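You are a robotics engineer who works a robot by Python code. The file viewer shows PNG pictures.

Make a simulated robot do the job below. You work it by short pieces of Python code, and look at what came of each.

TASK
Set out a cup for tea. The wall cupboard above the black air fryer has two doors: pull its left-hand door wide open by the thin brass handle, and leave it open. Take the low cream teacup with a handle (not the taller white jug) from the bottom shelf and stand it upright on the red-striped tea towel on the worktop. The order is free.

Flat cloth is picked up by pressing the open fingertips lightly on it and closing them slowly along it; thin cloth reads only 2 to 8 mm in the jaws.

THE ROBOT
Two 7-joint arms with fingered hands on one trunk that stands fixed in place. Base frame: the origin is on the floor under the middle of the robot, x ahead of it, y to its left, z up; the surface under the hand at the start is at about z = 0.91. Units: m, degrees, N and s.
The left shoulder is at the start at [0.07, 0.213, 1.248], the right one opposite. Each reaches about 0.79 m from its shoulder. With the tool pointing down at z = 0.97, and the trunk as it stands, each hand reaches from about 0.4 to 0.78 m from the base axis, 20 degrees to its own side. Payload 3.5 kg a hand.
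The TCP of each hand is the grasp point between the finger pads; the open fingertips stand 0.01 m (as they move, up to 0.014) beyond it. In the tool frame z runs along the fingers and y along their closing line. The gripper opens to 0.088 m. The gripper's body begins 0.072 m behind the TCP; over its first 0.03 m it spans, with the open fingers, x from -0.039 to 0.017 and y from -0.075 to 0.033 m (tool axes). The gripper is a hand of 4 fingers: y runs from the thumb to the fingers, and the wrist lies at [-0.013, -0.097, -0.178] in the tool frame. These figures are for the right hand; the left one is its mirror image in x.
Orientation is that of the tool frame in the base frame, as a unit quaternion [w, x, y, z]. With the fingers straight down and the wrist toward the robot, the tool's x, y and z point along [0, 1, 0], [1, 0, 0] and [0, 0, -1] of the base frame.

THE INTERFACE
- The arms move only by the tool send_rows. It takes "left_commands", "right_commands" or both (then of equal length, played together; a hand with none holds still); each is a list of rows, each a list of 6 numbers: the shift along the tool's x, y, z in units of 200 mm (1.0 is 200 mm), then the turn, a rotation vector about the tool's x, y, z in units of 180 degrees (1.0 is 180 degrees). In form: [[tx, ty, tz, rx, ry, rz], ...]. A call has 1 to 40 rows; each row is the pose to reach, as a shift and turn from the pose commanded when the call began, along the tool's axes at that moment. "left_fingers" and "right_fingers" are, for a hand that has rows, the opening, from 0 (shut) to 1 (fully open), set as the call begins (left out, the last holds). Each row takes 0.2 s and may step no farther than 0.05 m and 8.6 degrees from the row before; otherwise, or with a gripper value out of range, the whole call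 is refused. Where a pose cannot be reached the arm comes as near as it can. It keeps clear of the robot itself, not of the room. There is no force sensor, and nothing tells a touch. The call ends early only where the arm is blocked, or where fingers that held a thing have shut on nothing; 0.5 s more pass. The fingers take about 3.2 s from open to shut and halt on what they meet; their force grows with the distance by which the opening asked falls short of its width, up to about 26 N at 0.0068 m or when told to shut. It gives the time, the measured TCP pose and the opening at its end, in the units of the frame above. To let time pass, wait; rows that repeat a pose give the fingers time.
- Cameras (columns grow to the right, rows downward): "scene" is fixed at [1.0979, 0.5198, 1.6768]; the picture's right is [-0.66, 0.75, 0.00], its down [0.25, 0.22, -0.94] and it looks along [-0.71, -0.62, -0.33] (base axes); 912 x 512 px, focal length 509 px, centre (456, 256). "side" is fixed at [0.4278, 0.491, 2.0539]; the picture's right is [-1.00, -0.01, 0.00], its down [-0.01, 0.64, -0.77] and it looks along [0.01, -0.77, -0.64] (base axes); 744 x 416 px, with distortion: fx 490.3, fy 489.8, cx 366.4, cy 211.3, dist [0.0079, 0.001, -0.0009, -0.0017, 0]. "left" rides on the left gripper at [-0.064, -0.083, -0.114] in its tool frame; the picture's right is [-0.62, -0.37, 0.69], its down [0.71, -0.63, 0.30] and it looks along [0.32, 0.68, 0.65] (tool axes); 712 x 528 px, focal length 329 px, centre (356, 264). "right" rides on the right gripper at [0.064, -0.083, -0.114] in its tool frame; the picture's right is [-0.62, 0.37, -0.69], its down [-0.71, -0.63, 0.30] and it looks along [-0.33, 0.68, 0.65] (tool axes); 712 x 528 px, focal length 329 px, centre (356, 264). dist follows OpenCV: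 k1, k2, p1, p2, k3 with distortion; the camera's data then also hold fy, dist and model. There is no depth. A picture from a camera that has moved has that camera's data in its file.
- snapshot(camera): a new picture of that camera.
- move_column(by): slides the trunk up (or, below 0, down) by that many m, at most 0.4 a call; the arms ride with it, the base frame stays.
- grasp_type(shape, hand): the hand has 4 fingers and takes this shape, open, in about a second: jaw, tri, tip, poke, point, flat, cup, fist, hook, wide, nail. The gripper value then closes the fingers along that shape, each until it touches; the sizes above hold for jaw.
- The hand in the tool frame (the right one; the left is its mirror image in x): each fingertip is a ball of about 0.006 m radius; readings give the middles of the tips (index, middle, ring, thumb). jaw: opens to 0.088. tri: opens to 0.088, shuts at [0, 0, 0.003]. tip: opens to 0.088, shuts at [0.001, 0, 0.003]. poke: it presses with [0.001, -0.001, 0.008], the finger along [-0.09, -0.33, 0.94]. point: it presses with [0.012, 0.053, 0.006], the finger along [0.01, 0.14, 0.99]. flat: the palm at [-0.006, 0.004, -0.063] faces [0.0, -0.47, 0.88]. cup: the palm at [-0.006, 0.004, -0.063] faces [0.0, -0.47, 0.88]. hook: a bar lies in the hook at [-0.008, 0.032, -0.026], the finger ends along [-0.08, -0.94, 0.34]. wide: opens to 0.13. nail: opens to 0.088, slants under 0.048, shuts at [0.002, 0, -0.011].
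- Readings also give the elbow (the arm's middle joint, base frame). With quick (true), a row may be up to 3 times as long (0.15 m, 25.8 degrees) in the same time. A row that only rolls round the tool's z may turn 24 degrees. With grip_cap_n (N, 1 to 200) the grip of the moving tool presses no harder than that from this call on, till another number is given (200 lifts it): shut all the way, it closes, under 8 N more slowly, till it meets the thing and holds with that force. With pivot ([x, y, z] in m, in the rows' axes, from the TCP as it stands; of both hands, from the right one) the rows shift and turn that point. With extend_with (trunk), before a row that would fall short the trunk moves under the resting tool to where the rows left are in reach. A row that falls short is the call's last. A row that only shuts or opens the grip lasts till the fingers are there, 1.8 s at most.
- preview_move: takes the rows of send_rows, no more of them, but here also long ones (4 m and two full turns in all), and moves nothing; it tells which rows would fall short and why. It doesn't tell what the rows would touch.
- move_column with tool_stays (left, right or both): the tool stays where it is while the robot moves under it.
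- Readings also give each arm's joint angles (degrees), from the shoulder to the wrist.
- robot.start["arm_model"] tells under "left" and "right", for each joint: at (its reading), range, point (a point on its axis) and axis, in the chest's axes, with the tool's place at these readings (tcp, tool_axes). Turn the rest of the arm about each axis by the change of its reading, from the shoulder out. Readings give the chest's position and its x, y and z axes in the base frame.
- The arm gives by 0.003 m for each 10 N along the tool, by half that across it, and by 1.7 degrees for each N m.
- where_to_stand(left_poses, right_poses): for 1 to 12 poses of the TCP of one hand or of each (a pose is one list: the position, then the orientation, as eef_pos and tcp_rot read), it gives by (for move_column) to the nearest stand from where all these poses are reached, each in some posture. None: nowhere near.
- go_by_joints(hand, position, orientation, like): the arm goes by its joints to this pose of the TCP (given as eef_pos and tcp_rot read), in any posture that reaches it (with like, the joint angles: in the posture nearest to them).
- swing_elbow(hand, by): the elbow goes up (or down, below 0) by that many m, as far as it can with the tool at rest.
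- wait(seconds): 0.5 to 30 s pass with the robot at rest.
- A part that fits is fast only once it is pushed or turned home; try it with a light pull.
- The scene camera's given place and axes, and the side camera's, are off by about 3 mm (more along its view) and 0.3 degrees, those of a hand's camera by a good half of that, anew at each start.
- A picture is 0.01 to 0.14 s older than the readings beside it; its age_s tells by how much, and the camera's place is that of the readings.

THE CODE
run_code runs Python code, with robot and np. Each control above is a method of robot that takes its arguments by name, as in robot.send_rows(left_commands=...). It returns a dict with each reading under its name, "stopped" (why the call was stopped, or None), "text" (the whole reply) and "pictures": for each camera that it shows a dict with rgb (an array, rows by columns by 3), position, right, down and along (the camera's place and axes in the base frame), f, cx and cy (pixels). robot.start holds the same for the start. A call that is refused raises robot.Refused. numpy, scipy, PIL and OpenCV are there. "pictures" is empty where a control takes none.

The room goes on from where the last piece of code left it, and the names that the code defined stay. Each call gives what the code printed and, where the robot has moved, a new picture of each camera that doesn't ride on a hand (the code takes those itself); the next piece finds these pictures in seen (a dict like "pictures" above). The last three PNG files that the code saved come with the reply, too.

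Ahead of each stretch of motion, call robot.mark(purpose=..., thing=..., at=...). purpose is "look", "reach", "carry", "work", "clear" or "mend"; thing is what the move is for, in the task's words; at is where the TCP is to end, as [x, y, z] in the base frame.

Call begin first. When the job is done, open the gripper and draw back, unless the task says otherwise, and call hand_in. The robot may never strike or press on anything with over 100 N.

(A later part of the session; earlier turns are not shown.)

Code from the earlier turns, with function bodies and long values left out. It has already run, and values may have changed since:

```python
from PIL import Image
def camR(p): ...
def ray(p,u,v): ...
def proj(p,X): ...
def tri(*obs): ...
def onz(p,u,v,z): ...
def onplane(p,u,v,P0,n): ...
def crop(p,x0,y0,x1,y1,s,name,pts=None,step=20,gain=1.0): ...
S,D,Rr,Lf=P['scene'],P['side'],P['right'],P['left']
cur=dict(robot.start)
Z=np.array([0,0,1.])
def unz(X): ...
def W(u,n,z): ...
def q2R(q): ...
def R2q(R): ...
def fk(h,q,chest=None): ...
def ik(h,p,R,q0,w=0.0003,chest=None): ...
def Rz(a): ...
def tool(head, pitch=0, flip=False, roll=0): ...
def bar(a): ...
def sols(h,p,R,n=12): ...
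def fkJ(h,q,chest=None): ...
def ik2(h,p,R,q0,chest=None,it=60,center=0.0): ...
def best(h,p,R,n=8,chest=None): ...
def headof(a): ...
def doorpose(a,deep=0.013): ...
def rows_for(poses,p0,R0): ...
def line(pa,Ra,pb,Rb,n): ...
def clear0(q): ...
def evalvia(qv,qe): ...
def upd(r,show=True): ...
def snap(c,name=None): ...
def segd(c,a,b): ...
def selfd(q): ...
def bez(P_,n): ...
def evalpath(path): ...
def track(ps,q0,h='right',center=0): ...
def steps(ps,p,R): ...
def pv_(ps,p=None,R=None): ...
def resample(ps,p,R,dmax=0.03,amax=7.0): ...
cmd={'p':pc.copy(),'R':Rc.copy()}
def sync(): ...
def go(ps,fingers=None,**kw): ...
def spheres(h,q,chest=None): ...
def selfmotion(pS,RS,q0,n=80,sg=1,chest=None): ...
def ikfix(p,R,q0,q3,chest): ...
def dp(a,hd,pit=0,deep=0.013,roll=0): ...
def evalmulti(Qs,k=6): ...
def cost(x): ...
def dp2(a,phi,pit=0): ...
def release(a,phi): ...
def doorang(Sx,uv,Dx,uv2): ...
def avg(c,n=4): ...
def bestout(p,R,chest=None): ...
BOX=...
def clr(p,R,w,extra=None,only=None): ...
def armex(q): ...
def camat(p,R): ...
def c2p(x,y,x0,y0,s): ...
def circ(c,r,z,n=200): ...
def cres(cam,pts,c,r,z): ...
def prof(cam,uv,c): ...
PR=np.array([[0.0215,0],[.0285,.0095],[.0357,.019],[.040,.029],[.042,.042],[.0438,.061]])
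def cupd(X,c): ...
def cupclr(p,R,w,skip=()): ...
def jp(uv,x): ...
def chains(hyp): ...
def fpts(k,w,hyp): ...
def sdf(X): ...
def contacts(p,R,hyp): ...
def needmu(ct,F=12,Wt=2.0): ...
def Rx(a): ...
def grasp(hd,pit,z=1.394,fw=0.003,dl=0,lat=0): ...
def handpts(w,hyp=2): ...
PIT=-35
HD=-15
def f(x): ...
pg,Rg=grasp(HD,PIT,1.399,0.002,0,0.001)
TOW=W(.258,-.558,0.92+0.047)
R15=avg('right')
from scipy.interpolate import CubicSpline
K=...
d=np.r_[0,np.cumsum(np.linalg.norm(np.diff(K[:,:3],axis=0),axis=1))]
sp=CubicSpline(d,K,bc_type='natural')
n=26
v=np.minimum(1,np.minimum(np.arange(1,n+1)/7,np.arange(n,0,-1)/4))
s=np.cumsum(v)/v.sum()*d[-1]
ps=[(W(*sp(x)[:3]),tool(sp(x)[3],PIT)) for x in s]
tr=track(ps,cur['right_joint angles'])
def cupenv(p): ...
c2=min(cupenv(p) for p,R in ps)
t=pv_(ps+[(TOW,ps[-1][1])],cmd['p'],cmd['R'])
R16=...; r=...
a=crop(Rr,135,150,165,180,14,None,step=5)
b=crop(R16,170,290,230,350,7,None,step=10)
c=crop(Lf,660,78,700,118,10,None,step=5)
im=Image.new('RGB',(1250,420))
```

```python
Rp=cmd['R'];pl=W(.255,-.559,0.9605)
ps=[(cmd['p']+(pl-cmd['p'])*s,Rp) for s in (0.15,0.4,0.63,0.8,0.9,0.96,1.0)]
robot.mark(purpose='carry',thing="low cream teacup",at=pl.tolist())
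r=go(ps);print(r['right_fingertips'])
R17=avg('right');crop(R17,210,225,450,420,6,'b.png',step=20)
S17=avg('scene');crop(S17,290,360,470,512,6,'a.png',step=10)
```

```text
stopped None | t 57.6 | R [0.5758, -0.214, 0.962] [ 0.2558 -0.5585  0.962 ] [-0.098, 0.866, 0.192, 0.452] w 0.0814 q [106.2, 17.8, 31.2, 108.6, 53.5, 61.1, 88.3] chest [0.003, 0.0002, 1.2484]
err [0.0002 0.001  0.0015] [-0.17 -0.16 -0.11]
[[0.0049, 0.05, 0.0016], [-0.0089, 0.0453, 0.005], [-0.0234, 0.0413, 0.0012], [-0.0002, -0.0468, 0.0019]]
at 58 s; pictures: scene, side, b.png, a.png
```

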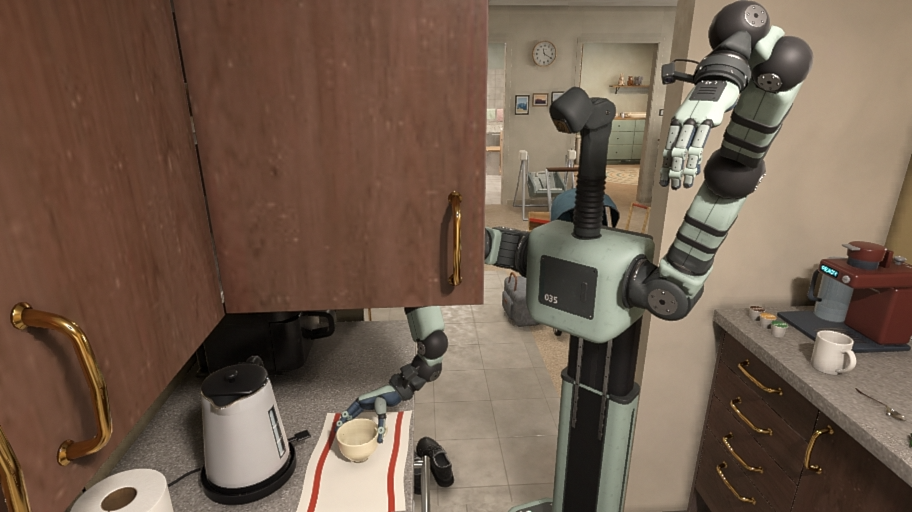

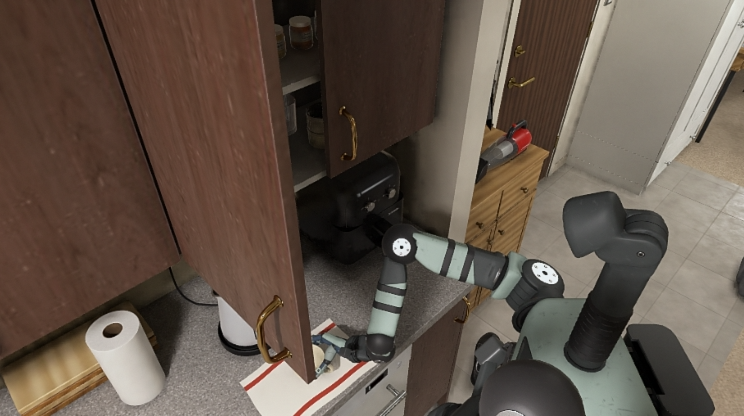

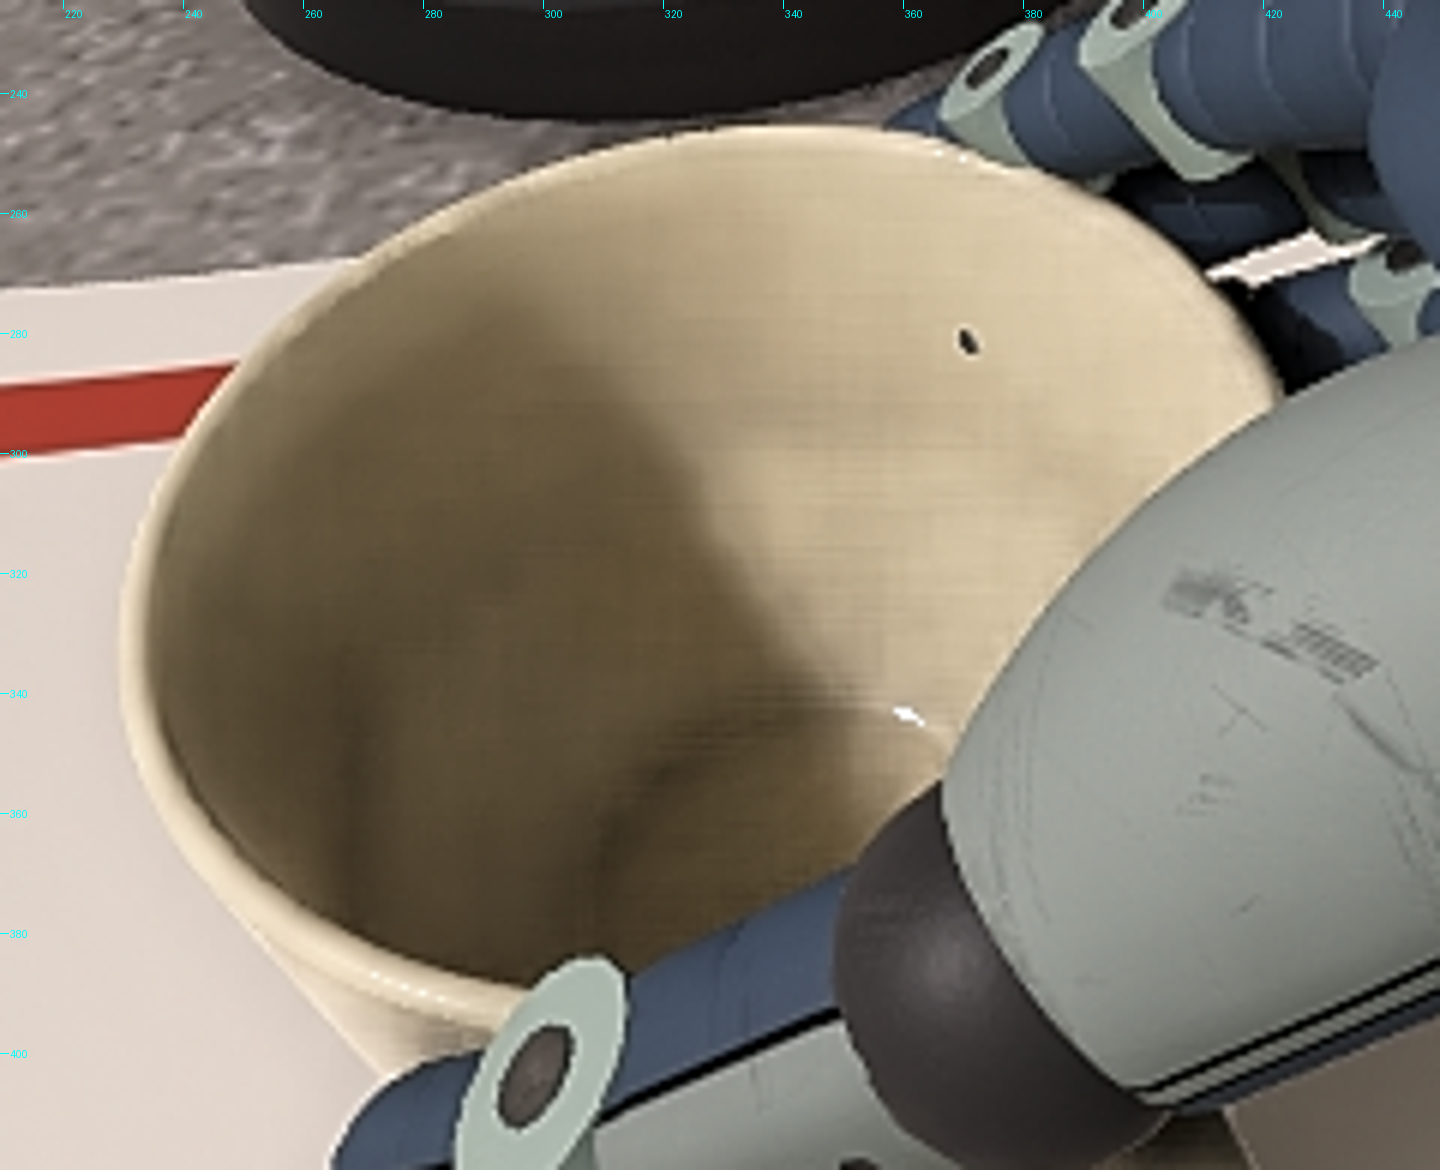

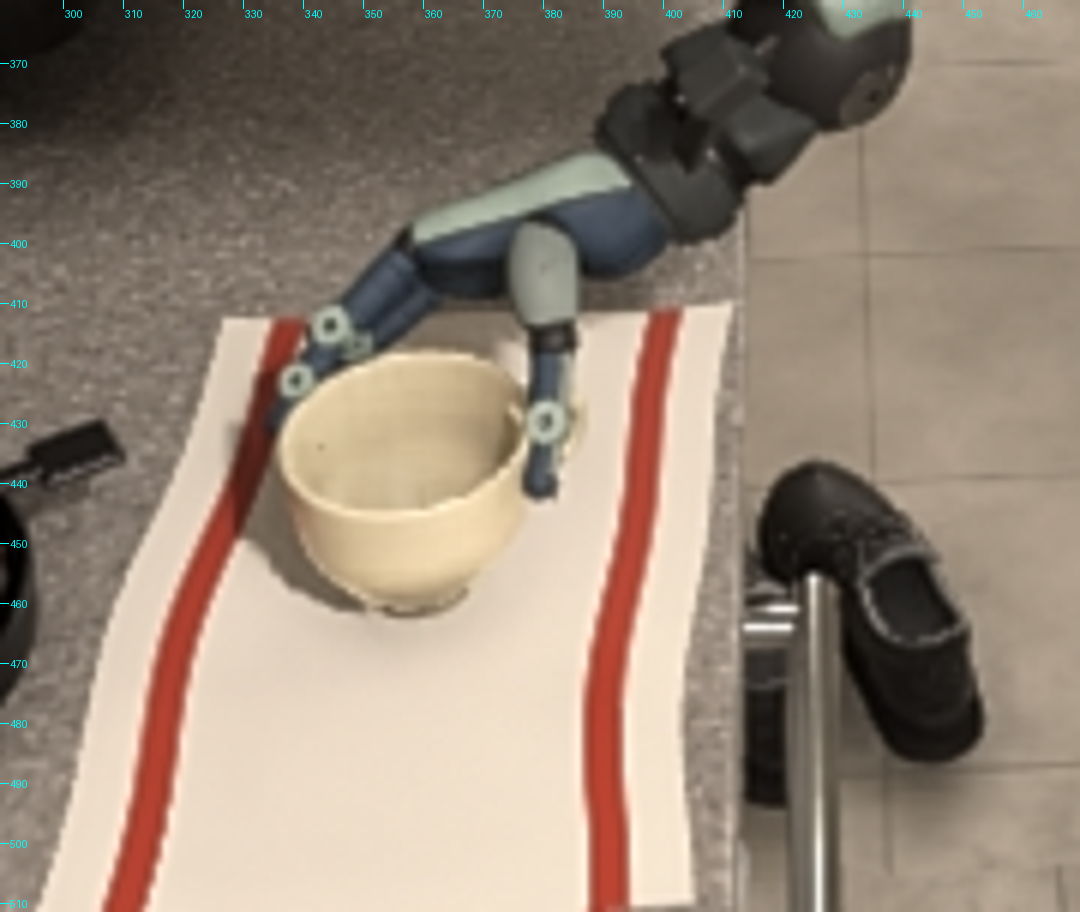

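```python
back=-Rz(25)@[1,0,0]
pts=[pl+back*b+Z*h for b,h in ((0.002,0.004),(0.007,0.015),(0.015,0.034),(0.027,0.06),(0.041,0.09),(0.055,0.118),(0.066,0.14),(0.07,0.15))]
ps=[(p,Rp) for p in pts];t=pv_(ps,cmd['p'],cmd['R']);print(t,min(clr(p,R,.122) for p,R in [(pl,Rp)]+ps))
if t.startswith('every'):
    robot.mark(purpose='clear',thing="low cream teacup",at=pts[-1].tolist())
    r=go([(pl,Rp)],fingers=0.94)
    if cur['right_grip_width']>0.11: r=go(ps)
R18=avg('right');crop(R18,0,0,712,528,2,'b.png',step=50)
S18=avg('scene');D18=avg('side');crop(S18,270,360,470,512,6,'a.png',step=10)
a=crop(S18,430,175,490,235,8,None,step=10);b=crop(D18,250,275,310,335,8,None,step=10);im=Image.new('RGB',(965,480));im.paste(a,(0,0));im.paste(b,(485,0));im.save('c.png')
```

```text
every row is in reach (0.0212, 'top', 'ring2')
stopped None | t 59.3 | R [0.5771, -0.2141, 0.9608] [ 0.2567 -0.5595  0.9608] [-0.1, 0.866, 0.191, 0.45] w 0.1238 q [106.3, 17.8, 31.0, 108.6, 53.0, 61.0, 88.0] chest [0.0032, -0.0, 1.2483]
err [0.0015 0.0009 0.0003] [ 0.04  0.09 -0.09]
stopped None | t 61.4 | R [0.5116, -0.2439, 1.1087] [ 0.1893 -0.5342  1.1087] [-0.1, 0.866, 0.191, 0.45] w 0.1222 q [136.2, 27.9, 33.1, 137.3, 69.7, 49.8, 98.4] chest [0.0024, 0.0012, 1.2481]
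err [-0.0005  0.0006 -0.0018] [ 0.04  0.09 -0.09]
at 61 s; pictures: scene, side, b.png, a.png, c.png
```

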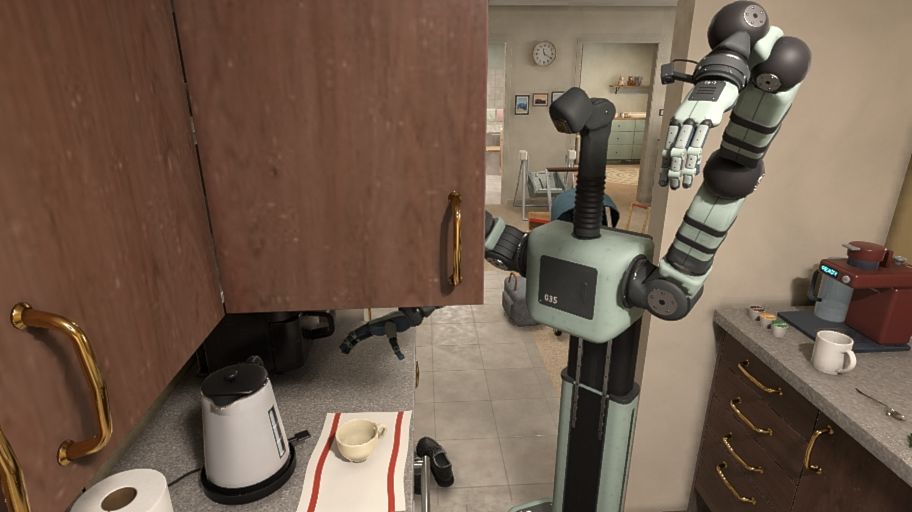

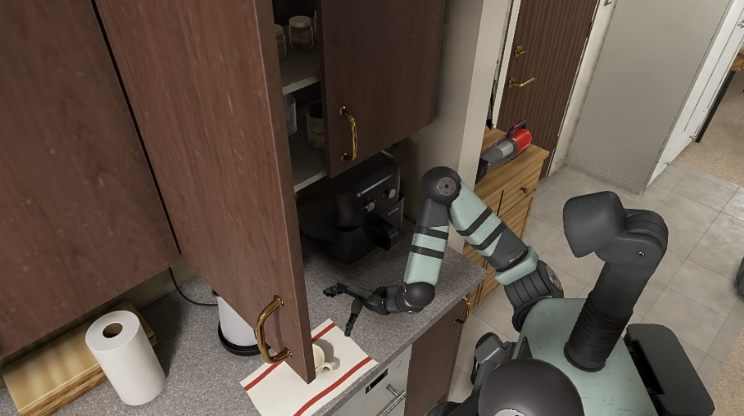

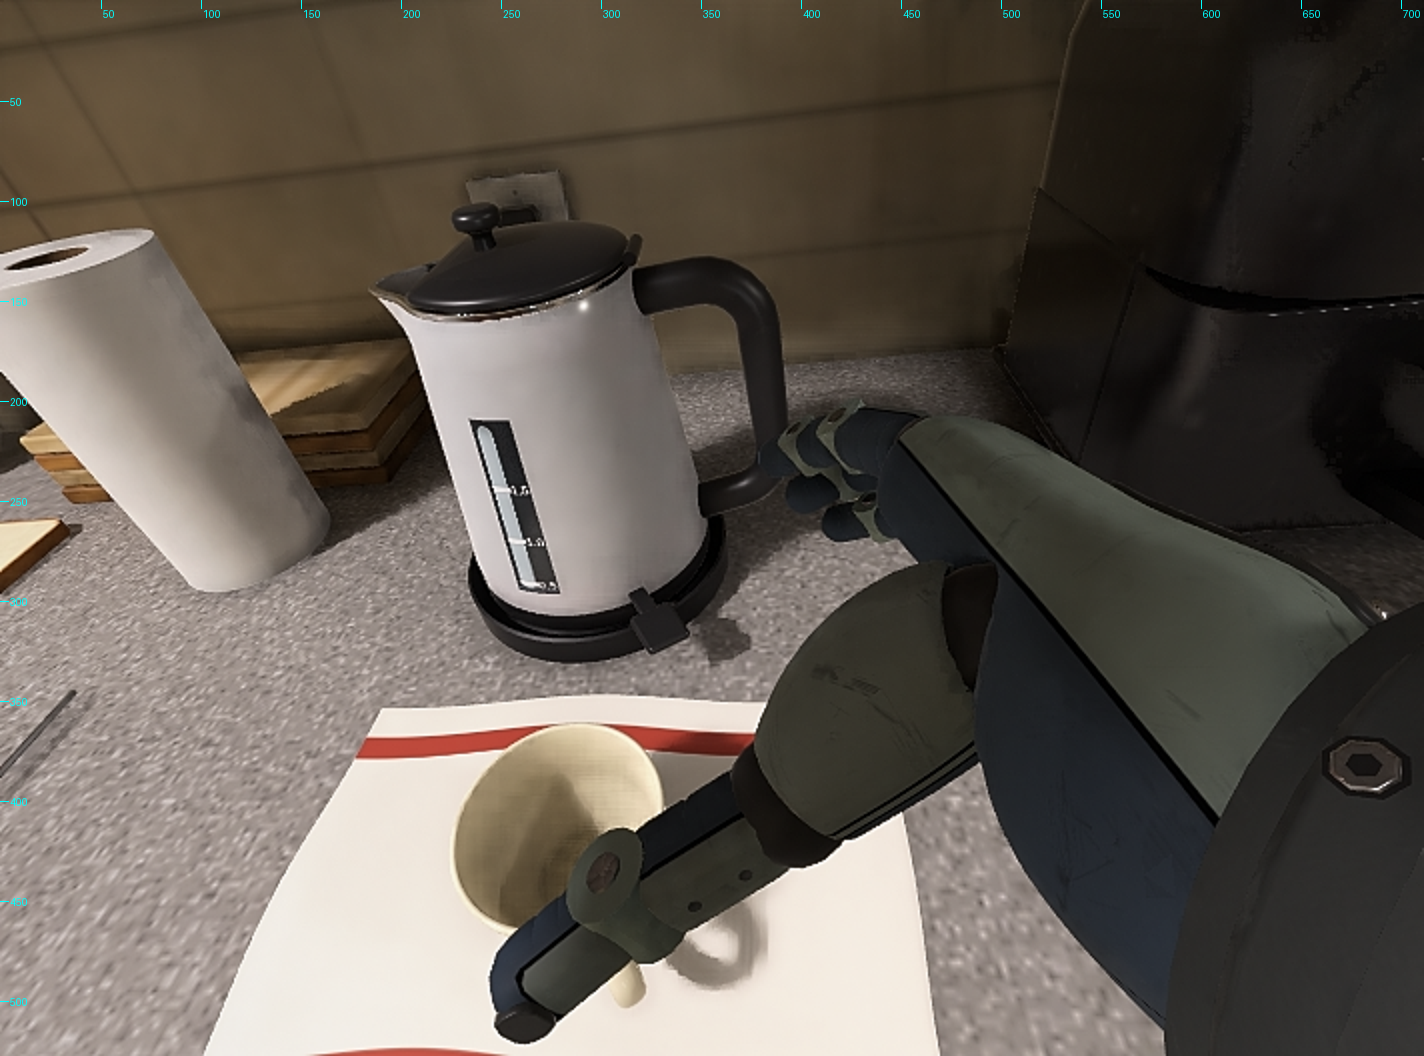

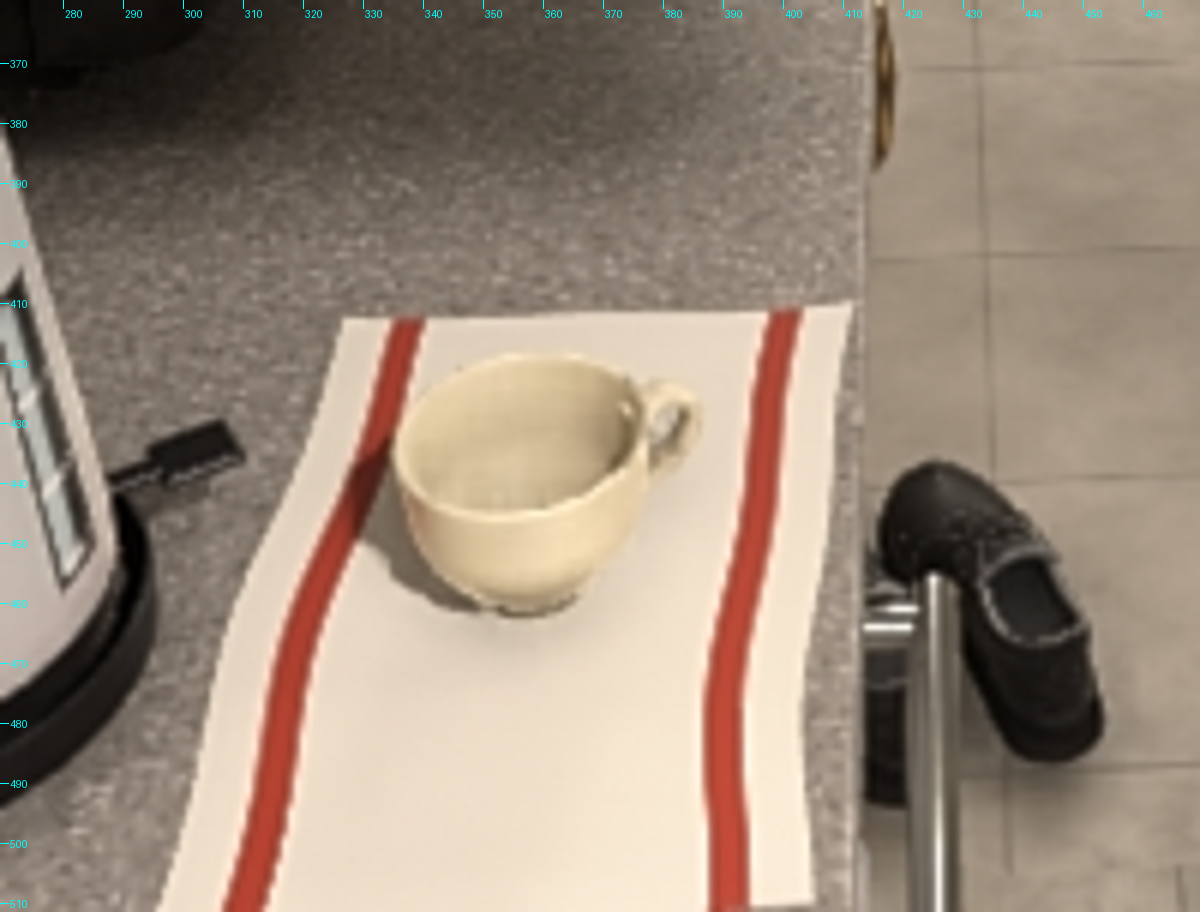

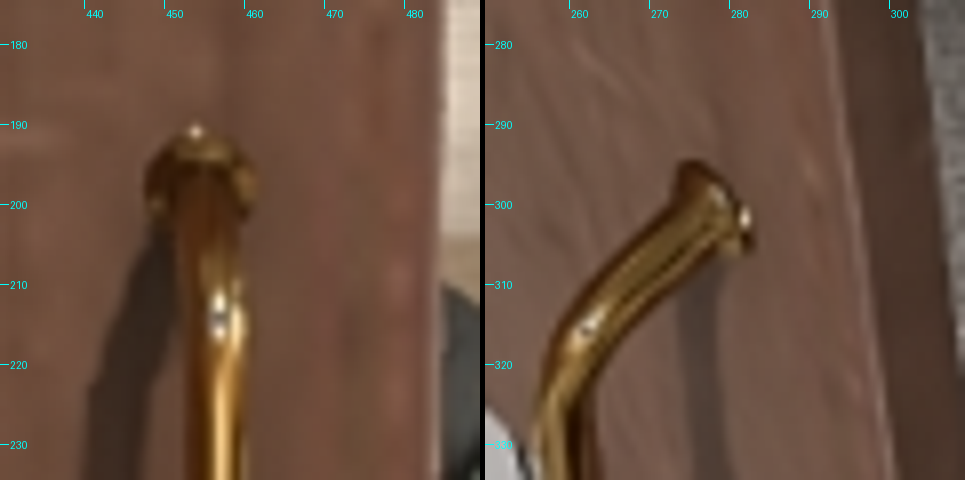

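Request:
hand_in()

```text
Handed in.
```

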